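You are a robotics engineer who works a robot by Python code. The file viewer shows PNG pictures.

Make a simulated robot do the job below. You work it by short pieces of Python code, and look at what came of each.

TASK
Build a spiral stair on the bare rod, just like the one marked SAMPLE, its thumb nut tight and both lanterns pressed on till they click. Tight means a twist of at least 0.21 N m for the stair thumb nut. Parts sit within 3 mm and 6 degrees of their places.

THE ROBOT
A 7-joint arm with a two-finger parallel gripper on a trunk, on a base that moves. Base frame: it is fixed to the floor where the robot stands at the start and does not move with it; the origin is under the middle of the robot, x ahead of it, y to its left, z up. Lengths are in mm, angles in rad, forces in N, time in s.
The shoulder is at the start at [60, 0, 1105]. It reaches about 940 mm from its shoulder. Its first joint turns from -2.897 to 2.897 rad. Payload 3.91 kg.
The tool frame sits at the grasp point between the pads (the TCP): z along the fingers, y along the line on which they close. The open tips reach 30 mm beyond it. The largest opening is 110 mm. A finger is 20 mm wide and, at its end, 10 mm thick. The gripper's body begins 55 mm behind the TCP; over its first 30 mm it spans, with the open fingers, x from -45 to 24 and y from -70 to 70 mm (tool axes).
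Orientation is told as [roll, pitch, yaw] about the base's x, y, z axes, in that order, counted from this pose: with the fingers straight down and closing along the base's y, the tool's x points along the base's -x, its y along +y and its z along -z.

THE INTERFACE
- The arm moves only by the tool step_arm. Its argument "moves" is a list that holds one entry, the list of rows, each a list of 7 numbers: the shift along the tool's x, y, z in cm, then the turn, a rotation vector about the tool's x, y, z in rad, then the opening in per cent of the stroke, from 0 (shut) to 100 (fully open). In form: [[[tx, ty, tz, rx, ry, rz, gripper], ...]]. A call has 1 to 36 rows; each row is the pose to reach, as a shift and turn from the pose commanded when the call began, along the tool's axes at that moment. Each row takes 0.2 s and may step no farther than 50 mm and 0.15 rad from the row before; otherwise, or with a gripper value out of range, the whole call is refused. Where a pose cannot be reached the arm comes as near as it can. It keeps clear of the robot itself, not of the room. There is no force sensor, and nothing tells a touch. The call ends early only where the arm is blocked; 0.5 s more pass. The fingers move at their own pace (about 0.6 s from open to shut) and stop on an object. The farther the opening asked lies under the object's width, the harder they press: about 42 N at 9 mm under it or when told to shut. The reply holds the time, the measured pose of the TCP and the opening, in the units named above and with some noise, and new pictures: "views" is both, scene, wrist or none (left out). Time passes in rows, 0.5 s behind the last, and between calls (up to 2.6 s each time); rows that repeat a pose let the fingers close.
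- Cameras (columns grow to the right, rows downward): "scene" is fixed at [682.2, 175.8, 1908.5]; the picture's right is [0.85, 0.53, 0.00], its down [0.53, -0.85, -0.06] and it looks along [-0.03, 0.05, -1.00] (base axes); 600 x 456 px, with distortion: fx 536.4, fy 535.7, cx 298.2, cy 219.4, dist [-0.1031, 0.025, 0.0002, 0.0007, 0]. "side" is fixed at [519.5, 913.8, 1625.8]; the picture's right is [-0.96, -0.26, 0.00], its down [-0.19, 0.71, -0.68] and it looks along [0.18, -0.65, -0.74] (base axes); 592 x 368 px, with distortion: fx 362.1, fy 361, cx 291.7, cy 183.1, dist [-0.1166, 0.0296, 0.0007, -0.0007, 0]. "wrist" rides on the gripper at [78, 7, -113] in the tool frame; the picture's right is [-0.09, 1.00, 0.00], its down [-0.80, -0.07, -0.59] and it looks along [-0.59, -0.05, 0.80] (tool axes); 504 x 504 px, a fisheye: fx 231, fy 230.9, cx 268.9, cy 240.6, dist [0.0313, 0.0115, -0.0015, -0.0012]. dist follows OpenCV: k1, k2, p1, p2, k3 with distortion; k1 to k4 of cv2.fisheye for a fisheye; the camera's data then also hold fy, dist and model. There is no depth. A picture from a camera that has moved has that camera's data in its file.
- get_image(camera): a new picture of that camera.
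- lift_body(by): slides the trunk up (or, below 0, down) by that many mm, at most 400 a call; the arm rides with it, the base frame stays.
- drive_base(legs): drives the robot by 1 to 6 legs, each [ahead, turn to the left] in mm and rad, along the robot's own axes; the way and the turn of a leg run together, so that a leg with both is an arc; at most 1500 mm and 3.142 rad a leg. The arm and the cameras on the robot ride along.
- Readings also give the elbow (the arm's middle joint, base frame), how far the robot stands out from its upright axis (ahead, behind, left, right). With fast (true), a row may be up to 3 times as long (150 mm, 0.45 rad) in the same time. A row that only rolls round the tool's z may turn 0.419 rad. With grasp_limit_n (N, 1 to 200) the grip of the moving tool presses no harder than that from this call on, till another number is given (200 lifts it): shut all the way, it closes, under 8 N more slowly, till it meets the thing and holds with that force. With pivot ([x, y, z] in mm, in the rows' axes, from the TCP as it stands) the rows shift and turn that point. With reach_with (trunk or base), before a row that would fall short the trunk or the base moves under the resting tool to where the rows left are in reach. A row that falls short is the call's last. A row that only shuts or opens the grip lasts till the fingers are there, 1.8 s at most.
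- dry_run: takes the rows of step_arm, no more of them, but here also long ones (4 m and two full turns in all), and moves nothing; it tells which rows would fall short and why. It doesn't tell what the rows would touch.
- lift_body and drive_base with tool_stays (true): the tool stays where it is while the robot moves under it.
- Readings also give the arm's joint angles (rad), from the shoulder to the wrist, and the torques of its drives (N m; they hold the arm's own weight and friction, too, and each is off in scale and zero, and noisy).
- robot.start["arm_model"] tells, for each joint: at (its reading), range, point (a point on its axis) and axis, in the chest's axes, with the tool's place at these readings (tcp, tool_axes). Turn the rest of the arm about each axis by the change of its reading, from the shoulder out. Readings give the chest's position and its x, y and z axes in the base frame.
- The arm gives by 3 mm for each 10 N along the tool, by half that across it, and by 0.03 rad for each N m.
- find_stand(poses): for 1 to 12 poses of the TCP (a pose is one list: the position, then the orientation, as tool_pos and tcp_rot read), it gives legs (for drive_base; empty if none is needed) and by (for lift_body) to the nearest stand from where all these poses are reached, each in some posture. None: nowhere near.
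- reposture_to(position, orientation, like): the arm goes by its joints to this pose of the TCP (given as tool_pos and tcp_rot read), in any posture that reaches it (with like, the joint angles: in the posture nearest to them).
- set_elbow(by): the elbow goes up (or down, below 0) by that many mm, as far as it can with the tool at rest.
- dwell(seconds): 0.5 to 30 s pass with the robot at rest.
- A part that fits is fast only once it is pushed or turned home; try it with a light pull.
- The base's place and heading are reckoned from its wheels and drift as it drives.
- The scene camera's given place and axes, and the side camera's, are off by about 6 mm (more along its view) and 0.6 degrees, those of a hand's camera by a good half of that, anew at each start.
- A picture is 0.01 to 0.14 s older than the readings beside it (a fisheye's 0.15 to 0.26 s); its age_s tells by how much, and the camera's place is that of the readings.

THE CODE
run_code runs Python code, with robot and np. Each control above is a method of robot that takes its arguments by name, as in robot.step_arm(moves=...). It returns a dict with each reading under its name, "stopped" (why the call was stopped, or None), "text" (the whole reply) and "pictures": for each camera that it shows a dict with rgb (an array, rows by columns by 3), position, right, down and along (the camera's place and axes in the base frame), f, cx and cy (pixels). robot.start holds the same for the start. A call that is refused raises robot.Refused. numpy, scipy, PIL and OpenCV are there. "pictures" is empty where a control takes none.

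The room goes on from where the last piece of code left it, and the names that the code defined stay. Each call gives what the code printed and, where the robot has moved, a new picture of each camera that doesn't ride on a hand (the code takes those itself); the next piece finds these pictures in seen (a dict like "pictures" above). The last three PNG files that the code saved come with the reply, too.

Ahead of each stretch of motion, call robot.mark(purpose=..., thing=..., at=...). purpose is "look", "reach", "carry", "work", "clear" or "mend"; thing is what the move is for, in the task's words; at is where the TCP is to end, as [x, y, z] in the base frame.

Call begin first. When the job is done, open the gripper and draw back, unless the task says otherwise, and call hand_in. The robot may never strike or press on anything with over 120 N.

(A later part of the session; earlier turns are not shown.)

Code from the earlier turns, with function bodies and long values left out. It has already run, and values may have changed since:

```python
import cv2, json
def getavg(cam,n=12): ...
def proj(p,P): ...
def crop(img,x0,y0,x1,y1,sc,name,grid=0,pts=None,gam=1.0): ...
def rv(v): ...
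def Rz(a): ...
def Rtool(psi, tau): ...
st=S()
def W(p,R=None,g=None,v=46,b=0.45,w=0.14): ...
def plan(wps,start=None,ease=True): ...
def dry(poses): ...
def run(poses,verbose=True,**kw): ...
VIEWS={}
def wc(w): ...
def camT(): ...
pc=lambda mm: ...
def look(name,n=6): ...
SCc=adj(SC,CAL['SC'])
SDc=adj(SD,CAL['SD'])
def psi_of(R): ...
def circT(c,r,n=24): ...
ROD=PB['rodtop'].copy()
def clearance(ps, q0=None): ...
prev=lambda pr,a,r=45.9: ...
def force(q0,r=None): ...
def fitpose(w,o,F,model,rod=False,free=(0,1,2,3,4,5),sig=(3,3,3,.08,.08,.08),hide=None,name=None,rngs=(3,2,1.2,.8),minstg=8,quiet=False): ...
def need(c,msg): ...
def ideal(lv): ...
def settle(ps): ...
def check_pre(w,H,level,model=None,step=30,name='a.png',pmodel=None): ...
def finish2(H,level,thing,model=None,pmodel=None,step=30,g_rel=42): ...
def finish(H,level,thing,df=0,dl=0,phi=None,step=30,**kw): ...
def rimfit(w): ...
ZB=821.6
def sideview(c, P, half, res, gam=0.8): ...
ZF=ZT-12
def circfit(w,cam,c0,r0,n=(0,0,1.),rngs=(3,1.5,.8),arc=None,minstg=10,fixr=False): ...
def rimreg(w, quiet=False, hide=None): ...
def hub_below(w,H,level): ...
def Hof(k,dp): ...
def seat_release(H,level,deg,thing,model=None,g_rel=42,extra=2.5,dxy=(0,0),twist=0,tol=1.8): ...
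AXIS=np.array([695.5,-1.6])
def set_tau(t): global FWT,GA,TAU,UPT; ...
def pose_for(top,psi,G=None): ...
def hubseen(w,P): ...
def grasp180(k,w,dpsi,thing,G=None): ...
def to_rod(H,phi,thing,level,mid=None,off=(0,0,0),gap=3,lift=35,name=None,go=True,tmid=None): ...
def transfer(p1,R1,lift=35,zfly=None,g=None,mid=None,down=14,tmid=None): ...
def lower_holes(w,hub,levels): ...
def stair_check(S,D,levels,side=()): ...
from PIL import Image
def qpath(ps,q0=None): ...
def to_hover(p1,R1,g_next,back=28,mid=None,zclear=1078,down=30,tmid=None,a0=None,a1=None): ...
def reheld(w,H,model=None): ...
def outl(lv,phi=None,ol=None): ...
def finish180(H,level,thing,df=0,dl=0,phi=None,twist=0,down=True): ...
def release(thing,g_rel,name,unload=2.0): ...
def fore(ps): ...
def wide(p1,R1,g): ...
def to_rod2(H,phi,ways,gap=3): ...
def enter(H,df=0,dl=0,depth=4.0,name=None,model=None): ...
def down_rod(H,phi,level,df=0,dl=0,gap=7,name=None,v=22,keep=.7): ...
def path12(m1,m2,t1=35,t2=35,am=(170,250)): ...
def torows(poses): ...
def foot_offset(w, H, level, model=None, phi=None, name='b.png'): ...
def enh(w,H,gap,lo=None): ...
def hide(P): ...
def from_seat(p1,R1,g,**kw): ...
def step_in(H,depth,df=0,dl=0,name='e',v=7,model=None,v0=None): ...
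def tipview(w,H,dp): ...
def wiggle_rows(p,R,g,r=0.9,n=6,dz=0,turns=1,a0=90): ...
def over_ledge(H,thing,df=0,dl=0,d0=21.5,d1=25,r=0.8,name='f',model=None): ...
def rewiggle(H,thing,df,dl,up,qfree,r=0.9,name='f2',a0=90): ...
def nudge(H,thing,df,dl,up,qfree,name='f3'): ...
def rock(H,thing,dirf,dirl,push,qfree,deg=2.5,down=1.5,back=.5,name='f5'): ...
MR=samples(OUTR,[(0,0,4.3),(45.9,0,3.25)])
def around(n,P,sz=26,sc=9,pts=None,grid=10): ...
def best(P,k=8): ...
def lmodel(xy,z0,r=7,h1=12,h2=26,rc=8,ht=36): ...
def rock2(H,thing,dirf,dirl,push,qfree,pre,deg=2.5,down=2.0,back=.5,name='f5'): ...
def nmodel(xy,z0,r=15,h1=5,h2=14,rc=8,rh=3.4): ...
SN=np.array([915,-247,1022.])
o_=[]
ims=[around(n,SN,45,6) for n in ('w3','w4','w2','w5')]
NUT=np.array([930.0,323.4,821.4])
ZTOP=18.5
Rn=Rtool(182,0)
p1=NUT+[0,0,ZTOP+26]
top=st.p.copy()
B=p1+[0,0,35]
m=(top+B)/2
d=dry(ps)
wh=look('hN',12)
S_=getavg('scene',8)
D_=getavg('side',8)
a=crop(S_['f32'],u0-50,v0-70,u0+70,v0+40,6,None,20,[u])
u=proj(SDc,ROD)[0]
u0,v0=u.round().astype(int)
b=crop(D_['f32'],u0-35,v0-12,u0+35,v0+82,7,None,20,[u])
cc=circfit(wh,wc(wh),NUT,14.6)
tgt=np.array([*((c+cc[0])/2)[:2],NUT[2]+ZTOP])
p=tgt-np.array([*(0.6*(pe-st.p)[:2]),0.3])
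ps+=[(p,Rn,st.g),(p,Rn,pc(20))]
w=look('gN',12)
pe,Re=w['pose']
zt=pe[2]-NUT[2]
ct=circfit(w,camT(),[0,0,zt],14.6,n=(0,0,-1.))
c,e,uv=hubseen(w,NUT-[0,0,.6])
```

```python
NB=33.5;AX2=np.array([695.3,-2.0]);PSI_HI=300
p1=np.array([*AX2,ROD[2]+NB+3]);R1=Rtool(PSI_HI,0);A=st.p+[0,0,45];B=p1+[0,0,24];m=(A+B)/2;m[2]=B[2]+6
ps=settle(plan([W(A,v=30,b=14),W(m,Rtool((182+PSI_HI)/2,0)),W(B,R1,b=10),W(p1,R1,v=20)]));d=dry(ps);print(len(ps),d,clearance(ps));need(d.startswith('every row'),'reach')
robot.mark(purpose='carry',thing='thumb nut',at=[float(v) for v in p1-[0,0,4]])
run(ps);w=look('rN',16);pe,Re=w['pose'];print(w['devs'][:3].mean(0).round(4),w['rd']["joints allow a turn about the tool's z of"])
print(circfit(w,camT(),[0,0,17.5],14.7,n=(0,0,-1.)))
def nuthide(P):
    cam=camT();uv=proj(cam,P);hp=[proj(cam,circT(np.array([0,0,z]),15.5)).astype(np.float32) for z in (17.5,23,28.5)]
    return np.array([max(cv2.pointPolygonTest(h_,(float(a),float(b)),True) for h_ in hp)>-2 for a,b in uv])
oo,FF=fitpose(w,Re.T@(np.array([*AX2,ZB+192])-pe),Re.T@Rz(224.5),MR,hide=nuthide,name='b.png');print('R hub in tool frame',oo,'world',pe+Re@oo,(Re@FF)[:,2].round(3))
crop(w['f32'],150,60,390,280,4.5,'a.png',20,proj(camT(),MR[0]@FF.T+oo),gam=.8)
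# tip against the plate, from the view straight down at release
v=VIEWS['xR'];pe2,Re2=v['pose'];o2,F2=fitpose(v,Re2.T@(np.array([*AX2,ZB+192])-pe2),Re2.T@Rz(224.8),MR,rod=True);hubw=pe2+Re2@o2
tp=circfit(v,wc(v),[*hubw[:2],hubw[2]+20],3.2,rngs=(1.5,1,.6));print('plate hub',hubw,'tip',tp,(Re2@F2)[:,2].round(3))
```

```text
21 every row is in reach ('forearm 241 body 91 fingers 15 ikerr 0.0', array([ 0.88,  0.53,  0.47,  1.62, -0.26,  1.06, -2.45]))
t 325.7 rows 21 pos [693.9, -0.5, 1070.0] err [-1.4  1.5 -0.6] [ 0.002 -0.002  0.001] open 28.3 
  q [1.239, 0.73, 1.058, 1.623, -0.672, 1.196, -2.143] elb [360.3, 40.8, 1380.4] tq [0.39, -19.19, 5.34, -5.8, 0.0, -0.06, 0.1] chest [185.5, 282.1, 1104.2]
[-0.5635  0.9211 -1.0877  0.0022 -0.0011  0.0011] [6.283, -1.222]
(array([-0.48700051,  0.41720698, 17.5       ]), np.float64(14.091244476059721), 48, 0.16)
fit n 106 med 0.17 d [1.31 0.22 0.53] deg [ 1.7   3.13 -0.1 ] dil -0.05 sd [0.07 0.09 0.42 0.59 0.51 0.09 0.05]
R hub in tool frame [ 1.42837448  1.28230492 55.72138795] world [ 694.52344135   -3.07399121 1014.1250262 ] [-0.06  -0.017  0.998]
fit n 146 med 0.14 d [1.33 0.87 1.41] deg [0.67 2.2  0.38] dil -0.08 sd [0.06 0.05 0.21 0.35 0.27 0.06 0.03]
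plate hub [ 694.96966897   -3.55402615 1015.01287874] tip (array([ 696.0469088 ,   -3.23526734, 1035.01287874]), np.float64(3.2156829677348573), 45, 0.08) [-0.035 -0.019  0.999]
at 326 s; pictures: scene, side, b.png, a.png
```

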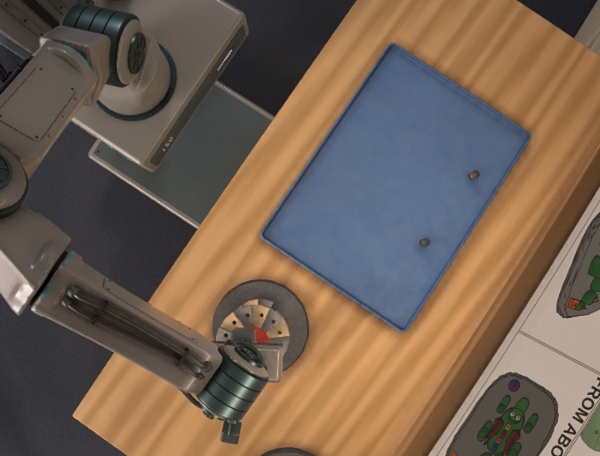

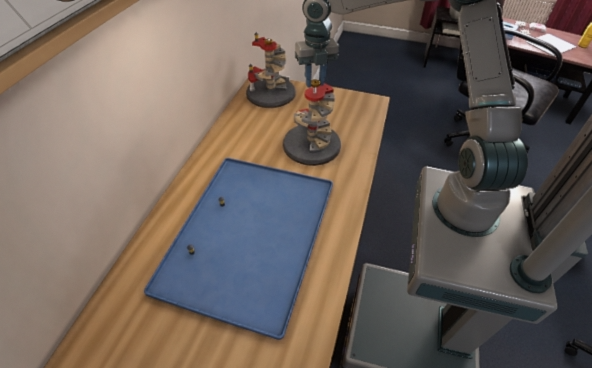

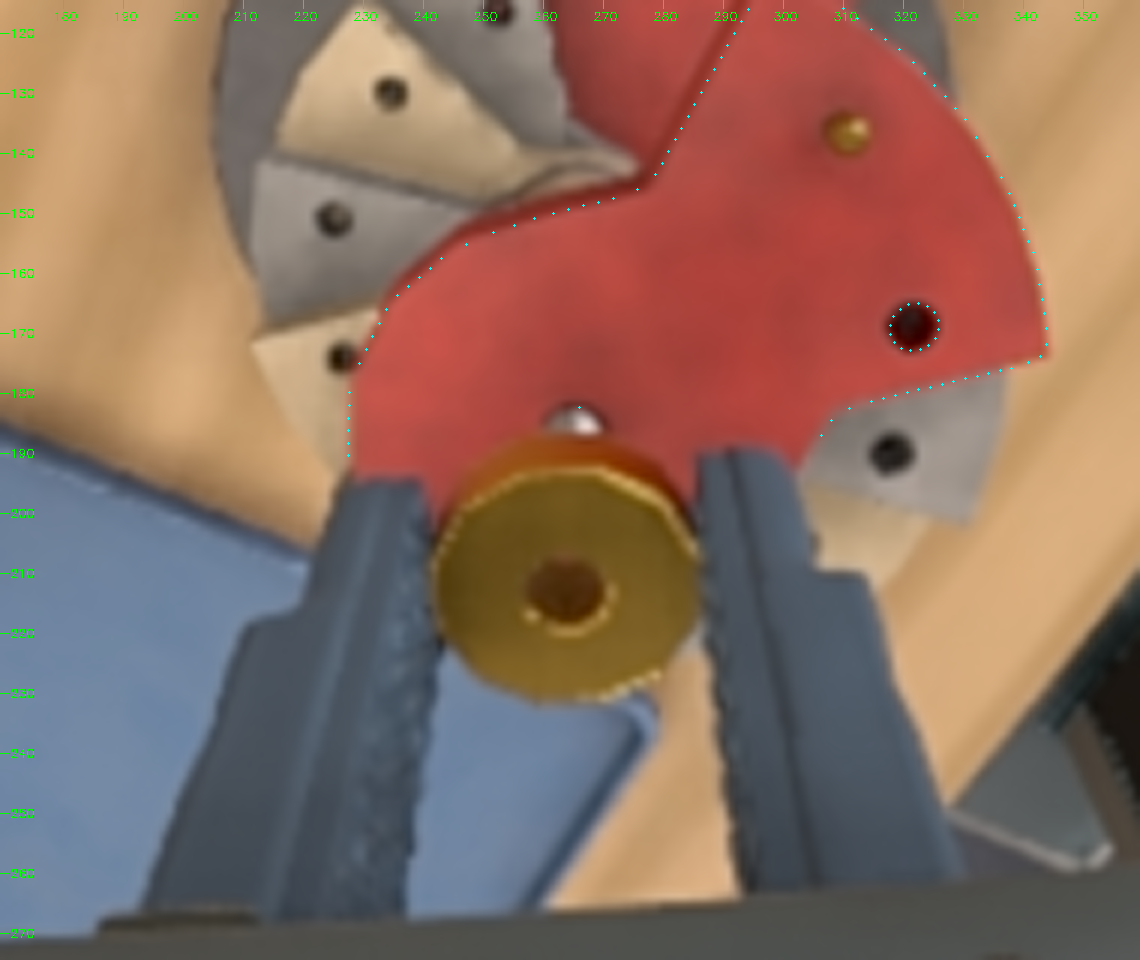

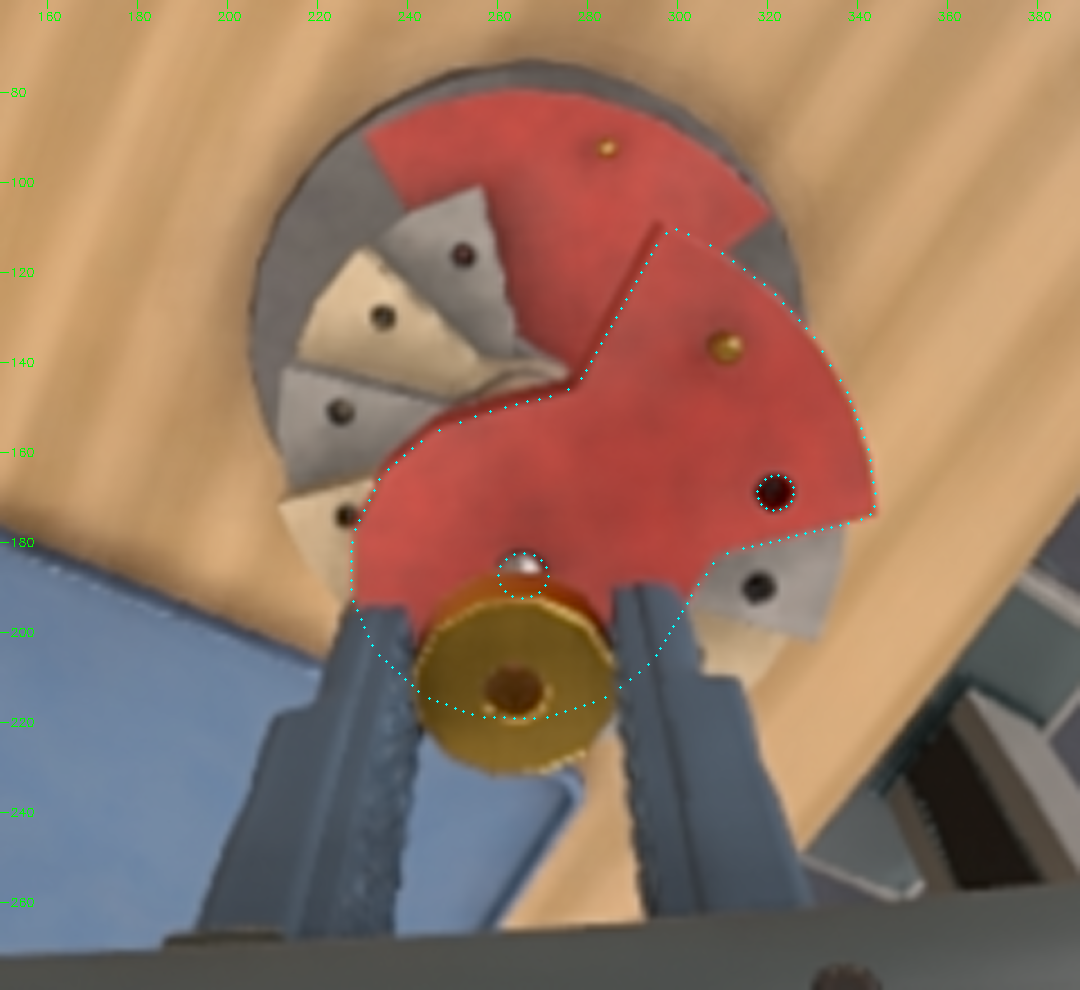

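```python
a=crop(w['f32'],250,174,282,198,20,None,5,proj(camT(),np.r_[circT(oo,4.0),circT(np.array([0,0,55.7]),4.0)[::2]]),gam=.8)
D_=getavg('side',16);u=proj(SDc,ROD)[0];u0,v0=u.round().astype(int)
b=crop(D_['f32'],u0-16,v0-14,u0+16,v0+10,20,None,5,proj(SDc,[[695.5,-2,1034],pe+Re@[0,0,17.5],pe+Re@[0,0,33.5]]))
Image.fromarray(np.hstack([a,b])).save('a.png');print(pe,Re.round(3))
for n in ('eR','f5R','f6R','sR','xR','eG1','f5G1','xG1','f2T1','xT1'):
    v=VIEWS[n];t=circfit(v,wc(v),[695.3,-2.2,1034.5],3.2,rngs=(1.8,1,.6));print(n,t)
```

```text
[ 694.86792746   -1.2898982  1069.8498499 ] [[ 0.501 -0.866  0.001]
 [-0.866 -0.501  0.002]
 [-0.001 -0.002 -1.   ]]
eR (array([ 695.17891506,   -2.07697113, 1034.5       ]), np.float64(3.073004431892952), 44, 0.04)
f5R (array([ 695.46934672,   -2.45398445, 1034.5       ]), np.float64(3.059009934110281), 44, 0.07)
f6R (array([ 694.90572234,   -2.79934876, 1034.5       ]), np.float64(3.11664134346642), 43, 0.08)
sR (array([ 695.40505668,   -2.01221397, 1034.5       ]), np.float64(3.1320569166304297), 43, 0.08)
xR (array([ 696.07678705,   -3.25045786, 1034.5       ]), np.float64(3.2271303742032016), 45, 0.08)
eG1 (array([ 695.57672397,   -2.16940958, 1034.5       ]), np.float64(3.059690324726725), 38, 0.08)
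f5G1 (array([ 695.08110836,   -2.23510935, 1034.5       ]), np.float64(3.0074012511516113), 40, 0.08)
xG1 (array([ 694.8971505 ,   -1.86164383, 1034.5       ]), np.float64(3.4241605291214356), 38, 0.12)
f2T1 (array([ 696.11268899,   -2.09398705, 1034.5       ]), np.float64(2.849908822317857), 40, 0.06)
xT1 (array([ 695.80251701,   -2.18578264, 1034.5       ]), np.float64(2.9436958181452653), 41, 0.04)
at 326 s; pictures: a.png
```

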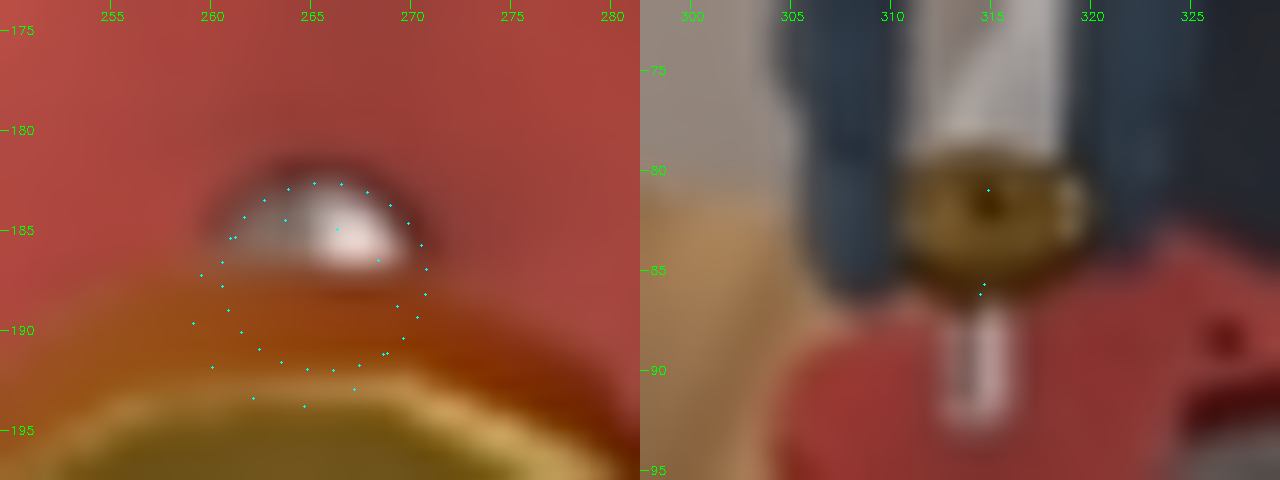

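```python
q_free=np.array(st.last['joint torques'])
A=st.p+[0.3,-1.2,-0.8];p=np.array([*A[:2],ROD[2]+NB-3.2])
run(settle(plan([W(A,v=3,b=.3),W(p,v=3)])))
def nutlook(name,show=True,n=10):
    w=look(name,n);pe,Re=w['pose'];dv=w['devs'][:3].mean(0)
    print(name,'devs',dv.round(4),'force',force(q_free).round(1),'tq7',w['rd']['joint torques'][6],'tcp',pe.round(2),'open',w['rd']['opening'])
    if show: crop(w['f32'],215,165,315,255,7,'a.png',10,proj(camT(),np.r_[circT(np.array([0,0,17.5]),14.7),circT(np.array([0,0,17.5]),4)]),gam=.8)
    return w
w=nutlook('sN');print('nut bottom below tip',ROD[2]-(w['pose'][0][2]-NB))
r=robot.get_image(camera='wrist');print({k:v for k,v in r.items() if k!='pictures'})
```

```text
t 326.7 rows 5 pos [696.6, -3.0, 1064.9] err [1.  0.2 0.5] [ 0.001 -0.     0.001] open 28.3 
  q [1.234, 0.738, 1.051, 1.623, -0.679, 1.187, -2.142] elb [362.1, 36.3, 1372.6] tq [0.16, -19.0, 5.41, -5.59, -0.03, 0.0, 0.04] chest [185.5, 282.1, 1104.2]
sN devs [ 1.1473  0.2684 -0.073   0.0017 -0.0013  0.0006] force [ 0.2 -0.2  0.3] tq7 0.04 tcp [ 696.51   -3.03 1064.4 ] open 28.3
nut bottom below tip 3.2475553659264733
{'stopped': None, 'text': 'taken', 'taken': ''}
at 327 s; pictures: scene, side, a.png
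```

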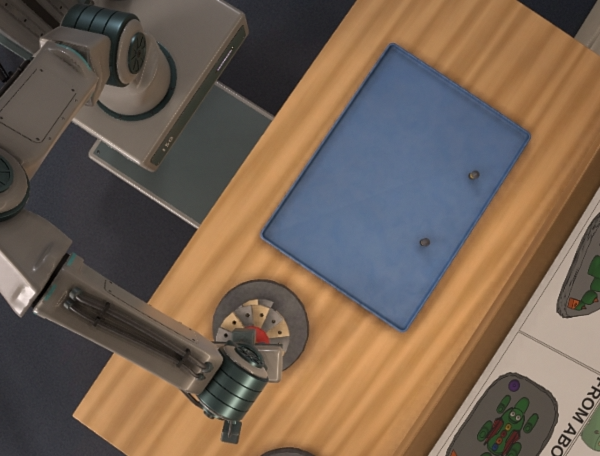

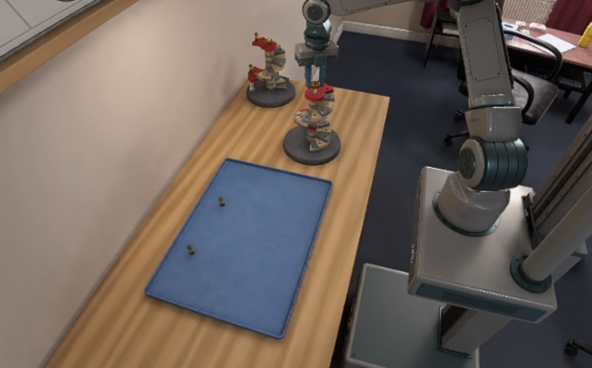

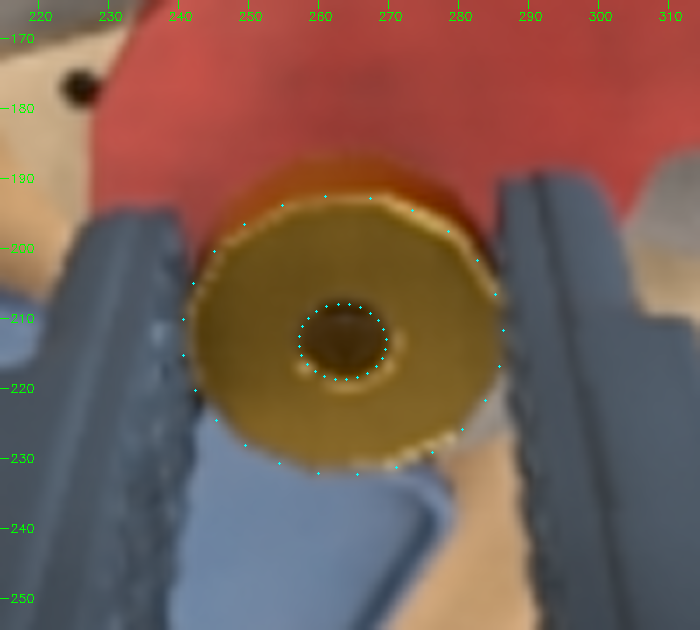

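```python
p=st.p+[-0.3,0.3,-3.0];run(settle(plan([W(p,v=2)])))
w=nutlook('s2N');print('nut bottom below tip',ROD[2]-(w['pose'][0][2]-NB))
pe,Re=w['pose'];oo,FF=fitpose(w,Re.T@(np.array([*AX2,ZB+192])-pe),Re.T@Rz(224.5),MR,hide=nuthide);print('R hub in tool frame',oo)
```

```text
t 327.7 rows 4 pos [695.5, -2.8, 1062.5] err [0.2 0.1 1.1] [ 0.001 -0.     0.001] open 28.3 
  q [1.234, 0.74, 1.049, 1.63, -0.681, 1.18, -2.138] elb [362.1, 36.3, 1372.6] tq [0.64, -19.45, 5.12, -5.77, -0.07, -0.06, 0.09] chest [185.5, 282.2, 1104.2]
s2N devs [ 0.4647  0.6134  0.4447  0.0023 -0.0005  0.0006] force [0.1 0.4 0.1] tq7 0.09 tcp [ 695.66   -2.49 1061.84] open 28.3
nut bottom below tip 5.801532060027284
fit n 103 med 0.18 d [ 0.86 -0.18  0.12] deg [ 1.8   2.65 -0.12] dil -0.03 sd [0.06 0.1  0.4  0.53 0.49 0.09 0.05]
R hub in tool frame [-0.50122281  0.99599674 48.12166206]
at 328 s; pictures: scene, side, a.png
```

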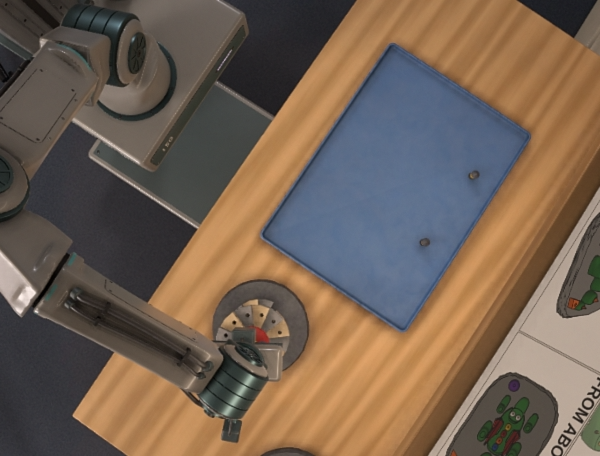

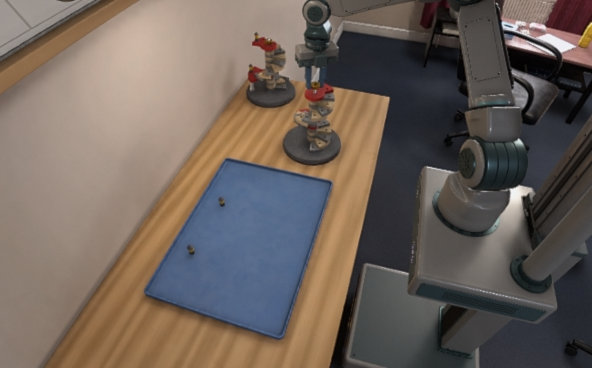

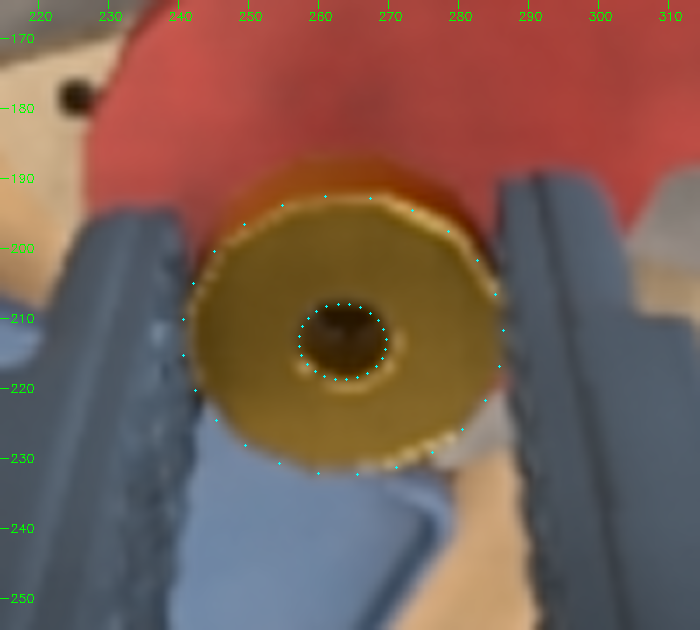

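```python
for i in range(3):
    p=st.p+[0,0,-3.5];run(settle(plan([W(p,v=3.5)])),verbose=False)
    w=nutlook('s%dN'%(3+i));print('nut bottom below tip',ROD[2]-(w['pose'][0][2]-NB),w['rd']['joint torques'],circfit(w,camT(),[0,0,17.5],14.3,n=(0,0,-1.)))
    if force(q_free)[2]>2.0 or w['devs'][:3,2].mean()>2: break
```

```text
s3N devs [ 0.8648  0.6191 -0.6915  0.0028 -0.0007  0.0011] force [0.1 0.3 0.9] tq7 0.07 tcp [ 695.96   -2.55 1057.45] open 28.3
nut bottom below tip 10.195526051331399 [0.65, -18.7, 5.23, -5.59, -0.08, -0.05, 0.07] (array([-0.52793632,  0.46955952, 17.5       ]), np.float64(14.114419468589075), 45, 0.15)
s4N devs [ 1.3509  0.4679 -0.9577  0.0031 -0.0013  0.0008] force [0.  0.2 0.8] tq7 0.1 tcp [ 696.41   -2.6  1053.79] open 28.3
nut bottom below tip 13.852113754470338 [-0.03, -18.84, 4.85, -5.76, -0.11, -0.03, 0.1] (array([-0.55849863,  0.44207952, 17.5       ]), np.float64(14.105086055640475), 45, 0.19)
s5N devs [ 0.449   0.9104  0.2508  0.0019 -0.0011  0.0001] force [-0.8 -0.1  2.2] tq7 0.01 tcp [ 695.69   -2.22 1051.19] open 28.2
nut bottom below tip 16.45730611012027 [-0.64, -17.68, 4.79, -5.77, -0.02, -0.17, 0.01] (array([-0.32863443,  0.42777411, 17.5       ]), np.float64(14.076646064944075), 41, 0.14)
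at 330 s; pictures: scene, side, a.png
```

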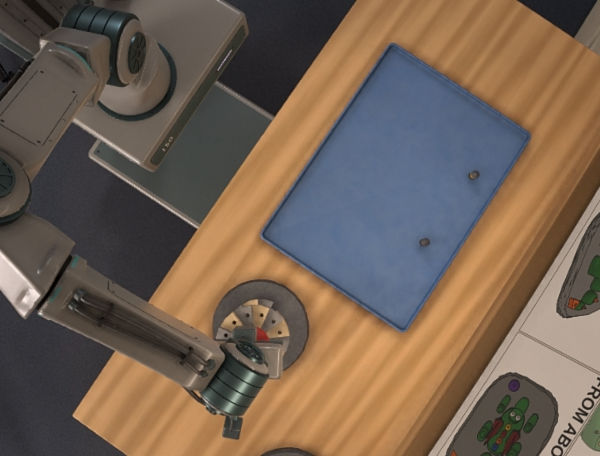

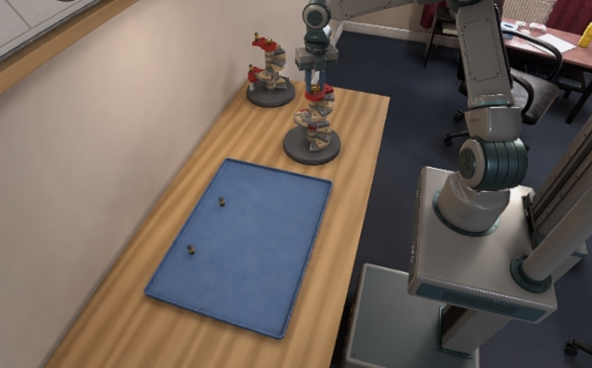

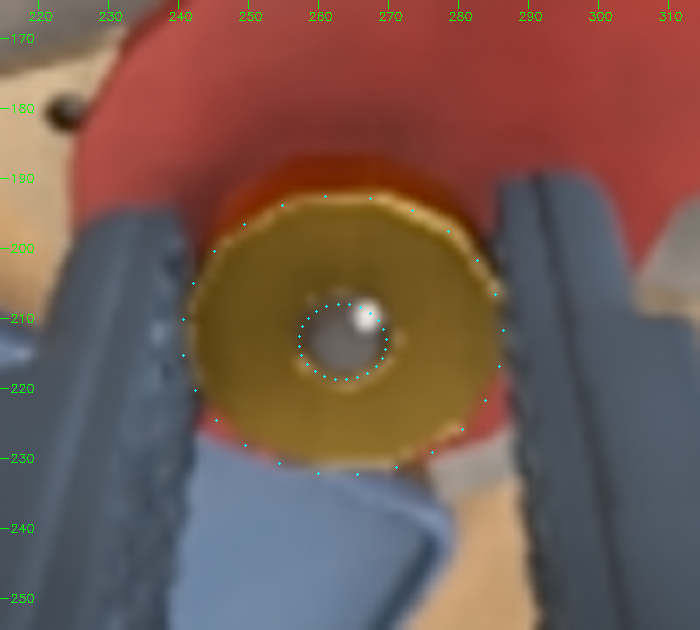

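```python
def roll(deg,p=None,g=None,step=0.40):
    p=st.p if p is None else p;g=st.g if g is None else g;th=np.radians(deg);n=int(np.ceil(abs(th)/step+.8))
    inc=np.ones(n)
    if n>2: inc[0]=.6;inc[-1]=.6
    return [(p,st.R@rv(np.array([0,0,a])),g) for a in th*np.cumsum(inc)/inc.sum()]
def basecheck(name=None):
    S_=getavg('scene',6);D_=getavg('side',6)
    u0,v0=proj(SCc,ROD)[0].round().astype(int);a=crop(S_['f32'],u0-50,v0-70,u0+70,v0+40,5,None,20)
    u0,v0=proj(SDc,ROD)[0].round().astype(int);b=crop(D_['f32'],u0-35,v0-12,u0+35,v0+80,6,None,20,proj(SDc,[prev(dict(c=np.array([*AXIS,ZB+12*lv]),phi=ideal(lv)),0) for lv in (1,2,3,4)]))
    Image.fromarray(np.hstack([a[:550],b[:550]])).save(name or 'b.png');return S_,D_
p=st.p+[0,0,-1.2]
robot.mark(purpose='work',thing='thumb nut',at=[float(v) for v in p])
ps=[(p,st.R,st.g)]+roll(300,p);print(dry(ps))
run(ps,grasp_limit_n=12);TURN=300
w=nutlook('t1N');print('depth',ROD[2]-(w['pose'][0][2]-NB),psi_of(st.R),w['rd']["joints allow a turn about the tool's z of"],circfit(w,camT(),[0,0,17.5],14.3,n=(0,0,-1.)));basecheck();
```

```text
every row is in reach
t 333.6 rows 15 pos [695.2, -1.6, 1050.3] err [-0.1  1.3  0.6] [ 0.004  0.001 -0.006] open 27.5 
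  q [0.431, 0.518, -0.159, 1.642, 0.098, 0.99, 2.506] elb [441.1, 182.2, 1415.9] tq [0.33, -20.35, -1.61, -7.97, -0.01, -0.65, 0.12] chest [186.3, 282.7, 1104.3]
t1N devs [ 0.3764  0.6651  0.2472  0.0038  0.0002 -0.0047] force [ 0.   4.8 -3.6] tq7 0.12 tcp [ 695.59   -2.41 1049.96] open 27.5
depth 17.686629400972606 359.99999999999994 [1.222, -6.283] (array([ 0.02740326,  0.03800323, 17.5       ]), np.float64(13.965844675318657), 47, 0.11)
at 334 s; pictures: scene, side, a.png, b.png
```

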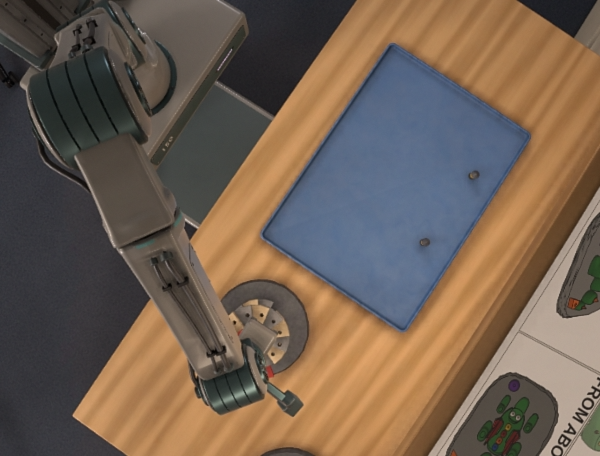

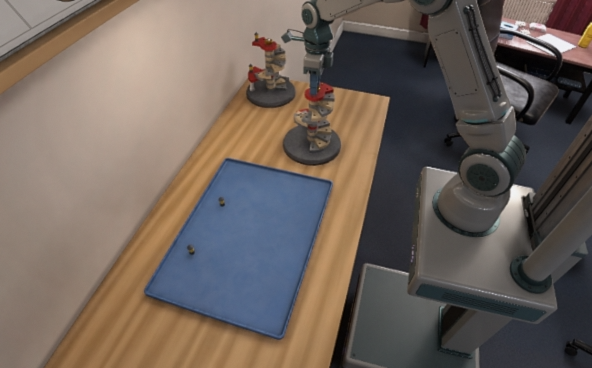

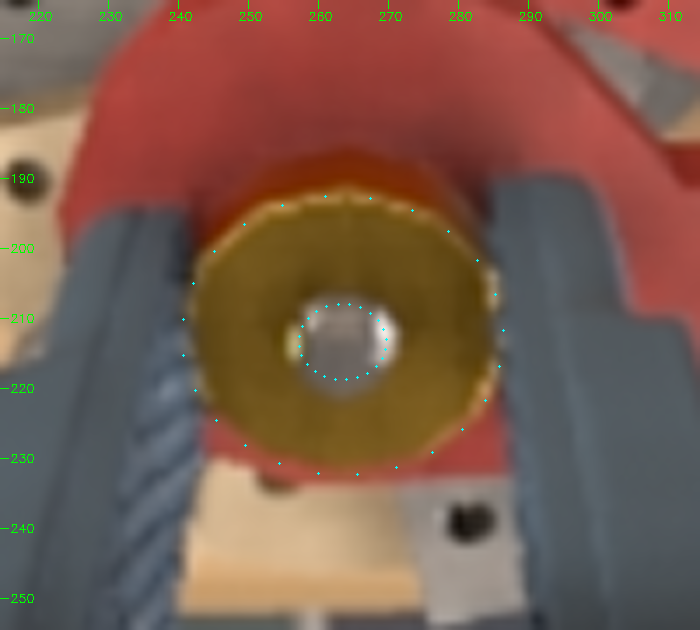

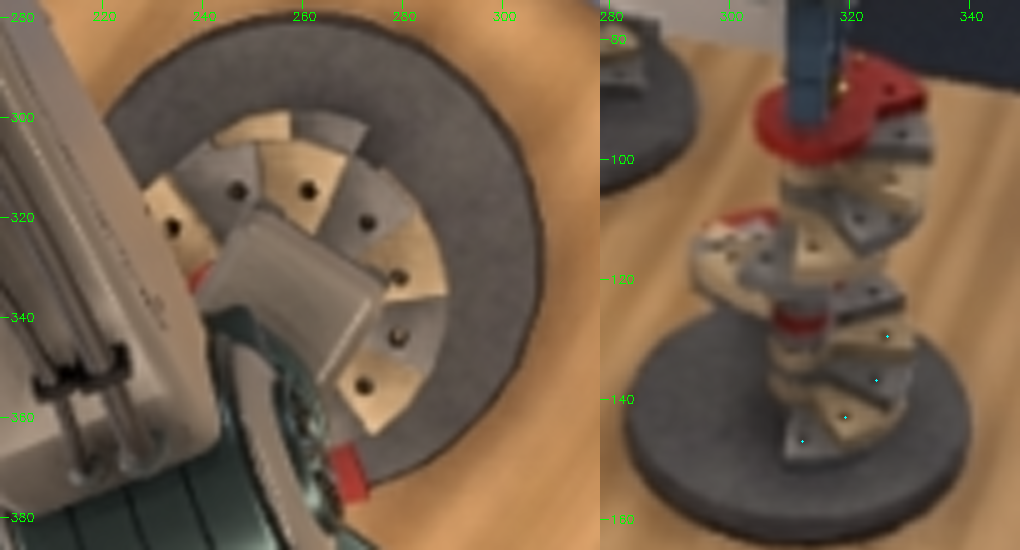

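```python
def stroke(back,fwd,dz,limit,name,xy=None):
    global TURN
    p=st.p+[0,0,dz]
    if xy is not None: p[:2]=xy
    robot.mark(purpose='work',thing='thumb nut',at=[float(v) for v in p])
    R0=st.R;go=pc(35);ps=[(st.p,R0,go)]+roll(-back,st.p,go);Rb=ps[-1][1]
    ps+=[(p,Rb,go),(p,Rb,pc(20))]
    keep=st.R;st.R=Rb;ps+=roll(fwd,p,pc(20));st.R=keep
    print(len(ps),dry(ps));run(ps,grasp_limit_n=limit);TURN+=fwd
    w=nutlook(name);print('hand depth',ROD[2]-(w['pose'][0][2]-NB),'psi',psi_of(st.R),circfit(w,camT(),[0,0,17.5],14.3,n=(0,0,-1.)));basecheck();return w
w=stroke(300,300,-1.0,12,'t2N')
```

```text
31 every row is in reach
t 341.0 rows 31 pos [696.3, -2.5, 1047.2] err [ 1.   0.4 -1.5] [ 0.001  0.004 -0.01 ] open 29.0 
  q [0.44, 0.524, -0.147, 1.641, 0.086, 0.991, 2.52] elb [444.3, 179.5, 1417.6] tq [0.47, -21.7, -1.51, -8.99, -0.08, -0.82, 0.15] chest [186.5, 282.7, 1104.3]
t2N devs [ 0.7068  0.3558 -1.83    0.0024  0.005  -0.0091] force [-0.6  5.4 -5.9] tq7 0.15 tcp [ 695.93   -2.62 1047.39] open 29.0
hand depth 20.25424921738363 psi 359.99999999999994 (array([-0.72222687, -0.17483342, 17.5       ]), np.float64(14.099385667886807), 48, 0.15)
at 341 s; pictures: scene, side, a.png, b.png
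```

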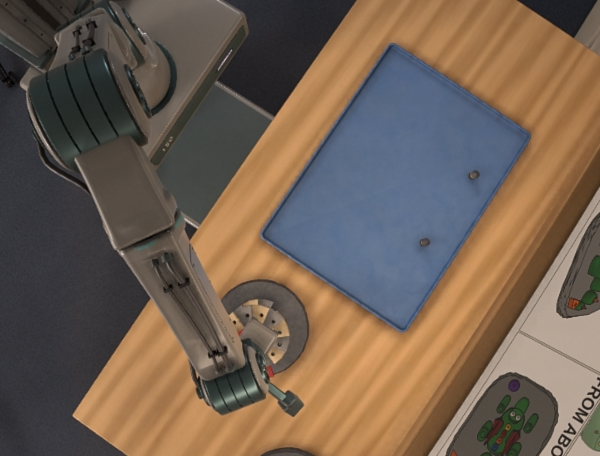

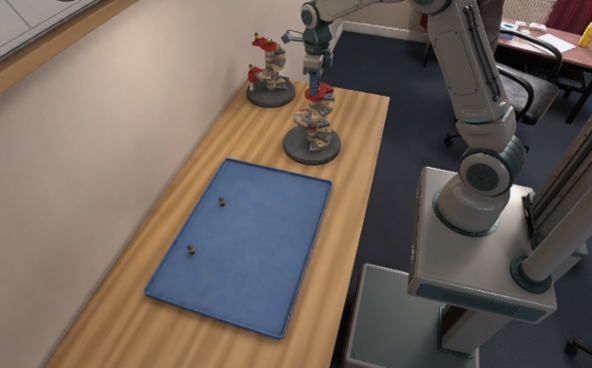

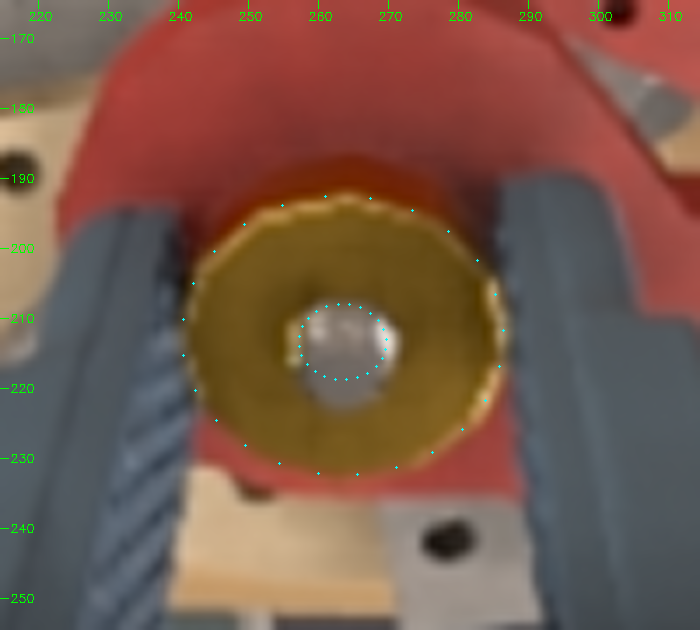

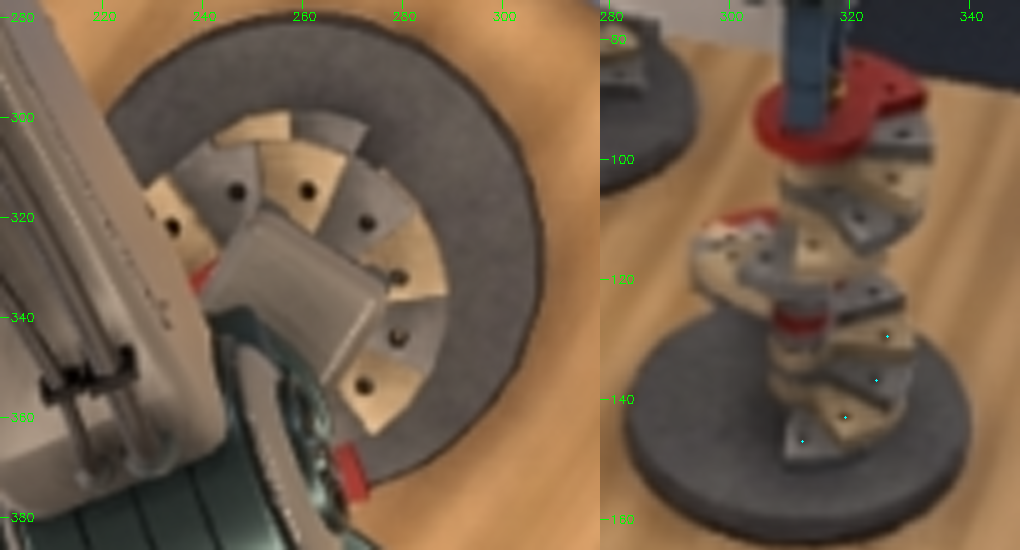

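```python
def nutmeas(n,show=None):
    w=VIEWS[n];cam=camT();pe,Re=w['pose']
    nc=circfit(w,cam,[0,0,17.5],14.2,n=(0,0,-1.),rngs=(2,1,.6))
    best_=None
    for z0 in (17,15,13,11):
        t=circfit(w,cam,[nc[0][0],nc[0][1],z0],3.15,n=(0,0,-1.),rngs=(.9,.6,.5),fixr=True,arc=(np.array([-1.,0,0]),.1),minstg=4)
        dz=(t[0][0]-nc[0][0])*(113+z0)/(78-nc[0][0]);print('   ',z0,'protr %.2f'%(17.5-z0-dz),t[2:],round(t[0][1]-nc[0][1],2),end=';')
    oo,FF=fitpose(w,Re.T@(np.array([*AX2,ZB+192])-pe),Re.T@Rz(224.5),MR,hide=nuthide,quiet=True);Fw=Re@FF
    print('\n',n,'nut',nc[0].round(2),round(nc[1],2),'R',oo.round(2),(pe+Re@oo).round(2),Fw[:,2].round(3),round(np.degrees(np.arctan2(Fw[1,0],Fw[0,0]))%360,2))
for n in ('s5N','t1N','t2N'): nutmeas(n)
Image.fromarray(np.hstack([crop(VIEWS[n]['f32'],238,183,290,237,9,None,10,gam=.7) for n in ('s5N','t1N','t2N')])).save('a.png')
S_=getavg('scene',8);D_=getavg('side',16);stair_check(S_,D_,range(8,14))
u0,v0=proj(SDc,ROD)[0].round().astype(int);crop(D_['f32'],u0-24,v0-12,u0+26,v0+30,18,'b.png',5);
```

```text
17 protr -0.96 (19, 0.09) -0.07;    15 protr 3.32 (19, 0.04) -0.43;    13 protr 3.34 (20, 0.05) -0.24;    11 protr 5.27 (14, 0.06) 0.39;
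 s5N nut [-0.31  0.44 17.5 ] 14.07 R [ 0.74  1.09 38.39] [ 695.14   -3.35 1012.79] [-0.054  0.001  0.999] 224.62
    17 protr 1.53 (5, 0.04) -0.18;    15 protr 4.50 (20, 0.08) -0.1;    13 protr 4.53 (22, 0.09) 0.13;    11 protr 4.57 (22, 0.08) 0.31;
 t1N nut [ 0.03  0.03 17.5 ] 13.97 R [ 0.83  0.62 33.77] [ 696.41   -2.93 1016.19] [-0.034 -0.029  0.999] 221.97
    17 protr 5.13 (8, 0.07) 0.01;    15 protr 5.32 (22, 0.07) 0.27;    13 protr 5.25 (21, 0.04) 0.41;    11 protr 5.25 (21, 0.04) 0.56;
 t2N nut [-0.73 -0.19 17.5 ] 14.1 R [-9.43  0.31 50.01] [686.32  -2.79 997.42] [-0.083  0.057  0.995] 223.58
8 [-0.5  0.5] [45.06, 345.98] ideal 344.6 
9 [-0.3  0.1] [45.84, 15.77] ideal 14.6 
10 [-1.6 -0.8] [44.82, 46.05] ideal 44.6 
11 [-0.4 -0.2] [46.41, 75.35] ideal 74.6 
12 [-0.5 -0.1] [46.74, 104.92] ideal 104.6 
13 [-0.3 -0.6] [46.27, 134.69] ideal 134.6
at 341 s; pictures: a.png, b.png
```

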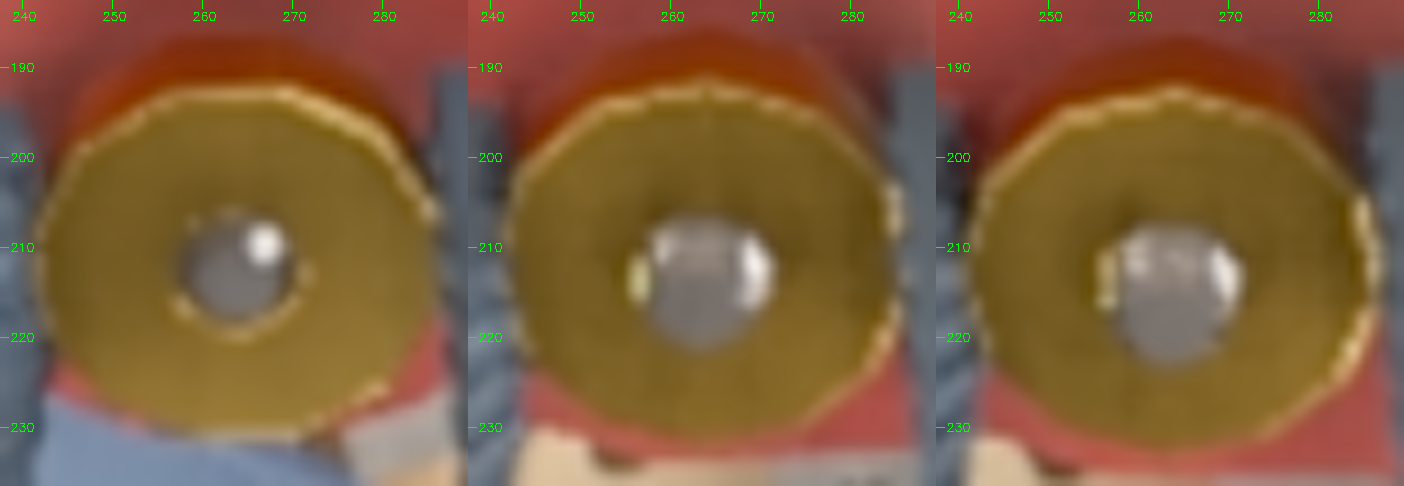

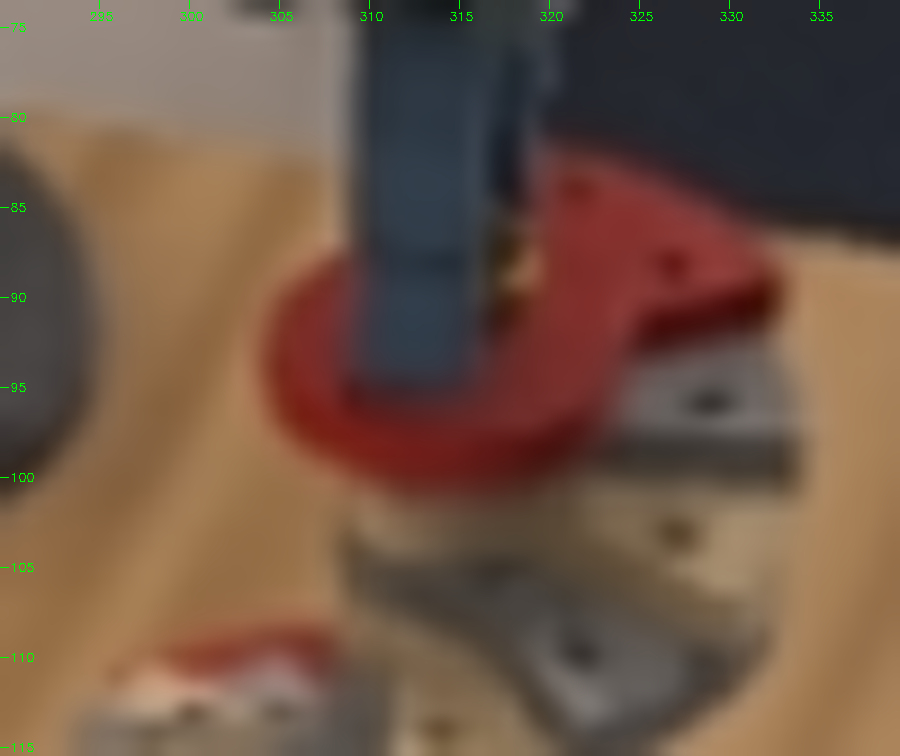

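```python
w=stroke(300,300,1050.0-st.p[2],12,'t3N');nutmeas('t3N')
S_=getavg('scene',8);stair_check(S_,None,range(8,14))
```

```text
31 every row is in reach
t 348.8 rows 31 pos [694.7, -0.8, 1048.4] err [-0.6  2.1 -1.6] [-0.001  0.003 -0.01 ] open 27.5 
  q [0.435, 0.518, -0.152, 1.644, 0.087, 0.991, 2.519] elb [445.3, 180.1, 1416.4] tq [0.09, -21.47, -1.17, -8.88, 0.03, -0.75, 0.14] chest [186.5, 282.6, 1104.3]
t3N devs [-1.0397  0.7864 -0.8363 -0.0002  0.0043 -0.0093] force [-0.7  4.7 -5.7] tq7 0.14 tcp [ 694.5    -2.32 1049.39] open 27.5
hand depth 18.253039345055186 psi 359.99999999999994 (array([ 1.61487673,  0.25792527, 17.5       ]), np.float64(13.667684650742586), 47, 0.15)
    17 protr 0.80 (10, 0.07) -0.13;    15 protr 2.75 (8, 0.06) -0.38;    13 protr 6.20 (21, 0.07) -0.15;    11 protr 6.20 (21, 0.07) 0.03;
 t3N nut [ 1.61  0.27 17.5 ] 13.67 R [ 1.74  0.74 32.74] [ 696.12   -3.08 1016.65] [-0.027 -0.039  0.999] 224.31
8 [-0.4  0.4] [45.19, 345.92] ideal 344.6 
9 [-0.2  0. ] [45.93, 15.63] ideal 14.6 
10 [-1.7 -0.7] [44.8, 46.22] ideal 44.6 
11 [-0.5 -0.3] [46.2, 75.39] ideal 74.6 
12 [-0.4 -0.2] [46.63, 104.93] ideal 104.6 
13 [-0.5 -0.6] [46.4, 134.85] ideal 134.6
at 349 s; pictures: scene, side, a.png, b.png
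```

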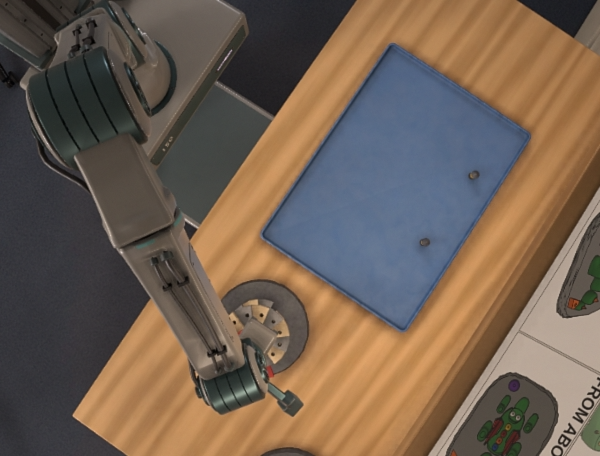

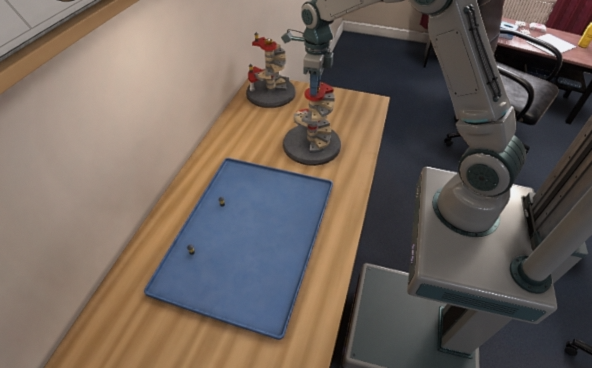

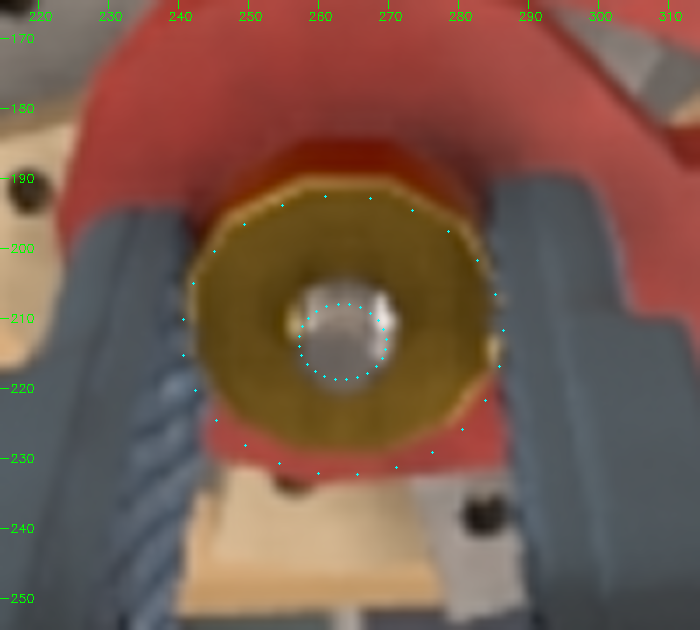

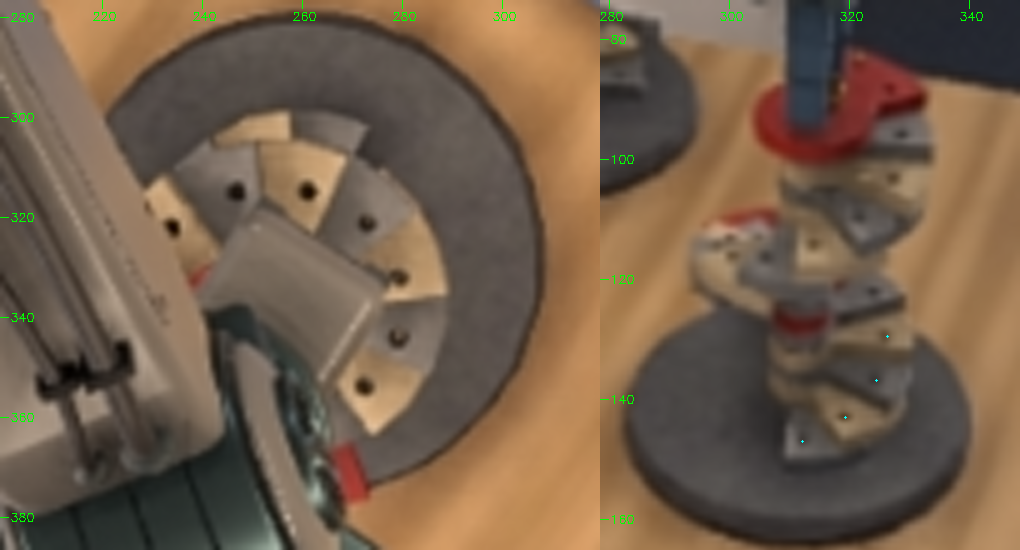

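```python
w=stroke(300,300,-0.8,9,'t4N');nutmeas('t4N')
S_=getavg('scene',8);stair_check(S_,None,range(8,14))
```

```text
31 every row is in reach
t 357.1 rows 31 pos [696.0, -2.1, 1049.8] err [0.7 0.8 0.6] [0.003 0.    0.   ] open 29.0 
  q [0.435, 0.518, -0.154, 1.646, 0.093, 0.984, 2.506] elb [445.3, 180.1, 1416.4] tq [1.64, -22.85, -1.57, -7.64, -0.27, 0.09, 0.01] chest [186.6, 282.2, 1104.7]
t4N devs [ 0.6493  0.4195 -0.2613  0.0018 -0.0008 -0.0003] force [ 3.6  4.  -7.7] tq7 0.01 tcp [ 695.87   -2.59 1049.05] open 29.0
hand depth 18.588725060123807 psi 359.99999999999994 (array([ 0.71786948,  0.23394507, 17.5       ]), np.float64(13.724498973885819), 47, 0.18)
    17 protr -0.27 (13, 0.21) 0.19;    15 protr 2.77 (7, 0.05) -0.16;    13 protr 7.76 (23, 0.1) -0.29;    11 protr 7.67 (23, 0.11) -0.13;
 t4N nut [ 0.71  0.26 17.5 ] 13.73 R [ 1.17  0.36 32.62] [ 697.05   -2.9  1016.44] [-0.018 -0.022  1.   ] 224.8
8 [-0.5  0.4] [45.15, 345.89] ideal 344.6 
9 [-0.4 -0.1] [45.66, 15.54] ideal 14.6 
10 [-1.5 -0.6] [44.99, 46.17] ideal 44.6 
11 [-0.4 -0.4] [46.21, 75.17] ideal 74.6 
12 [-0.8 -0.3] [46.58, 105.46] ideal 104.6 
13 [-0.5 -0.9] [46.18, 135.15] ideal 134.6
at 357 s; pictures: scene, side, a.png, b.png
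```

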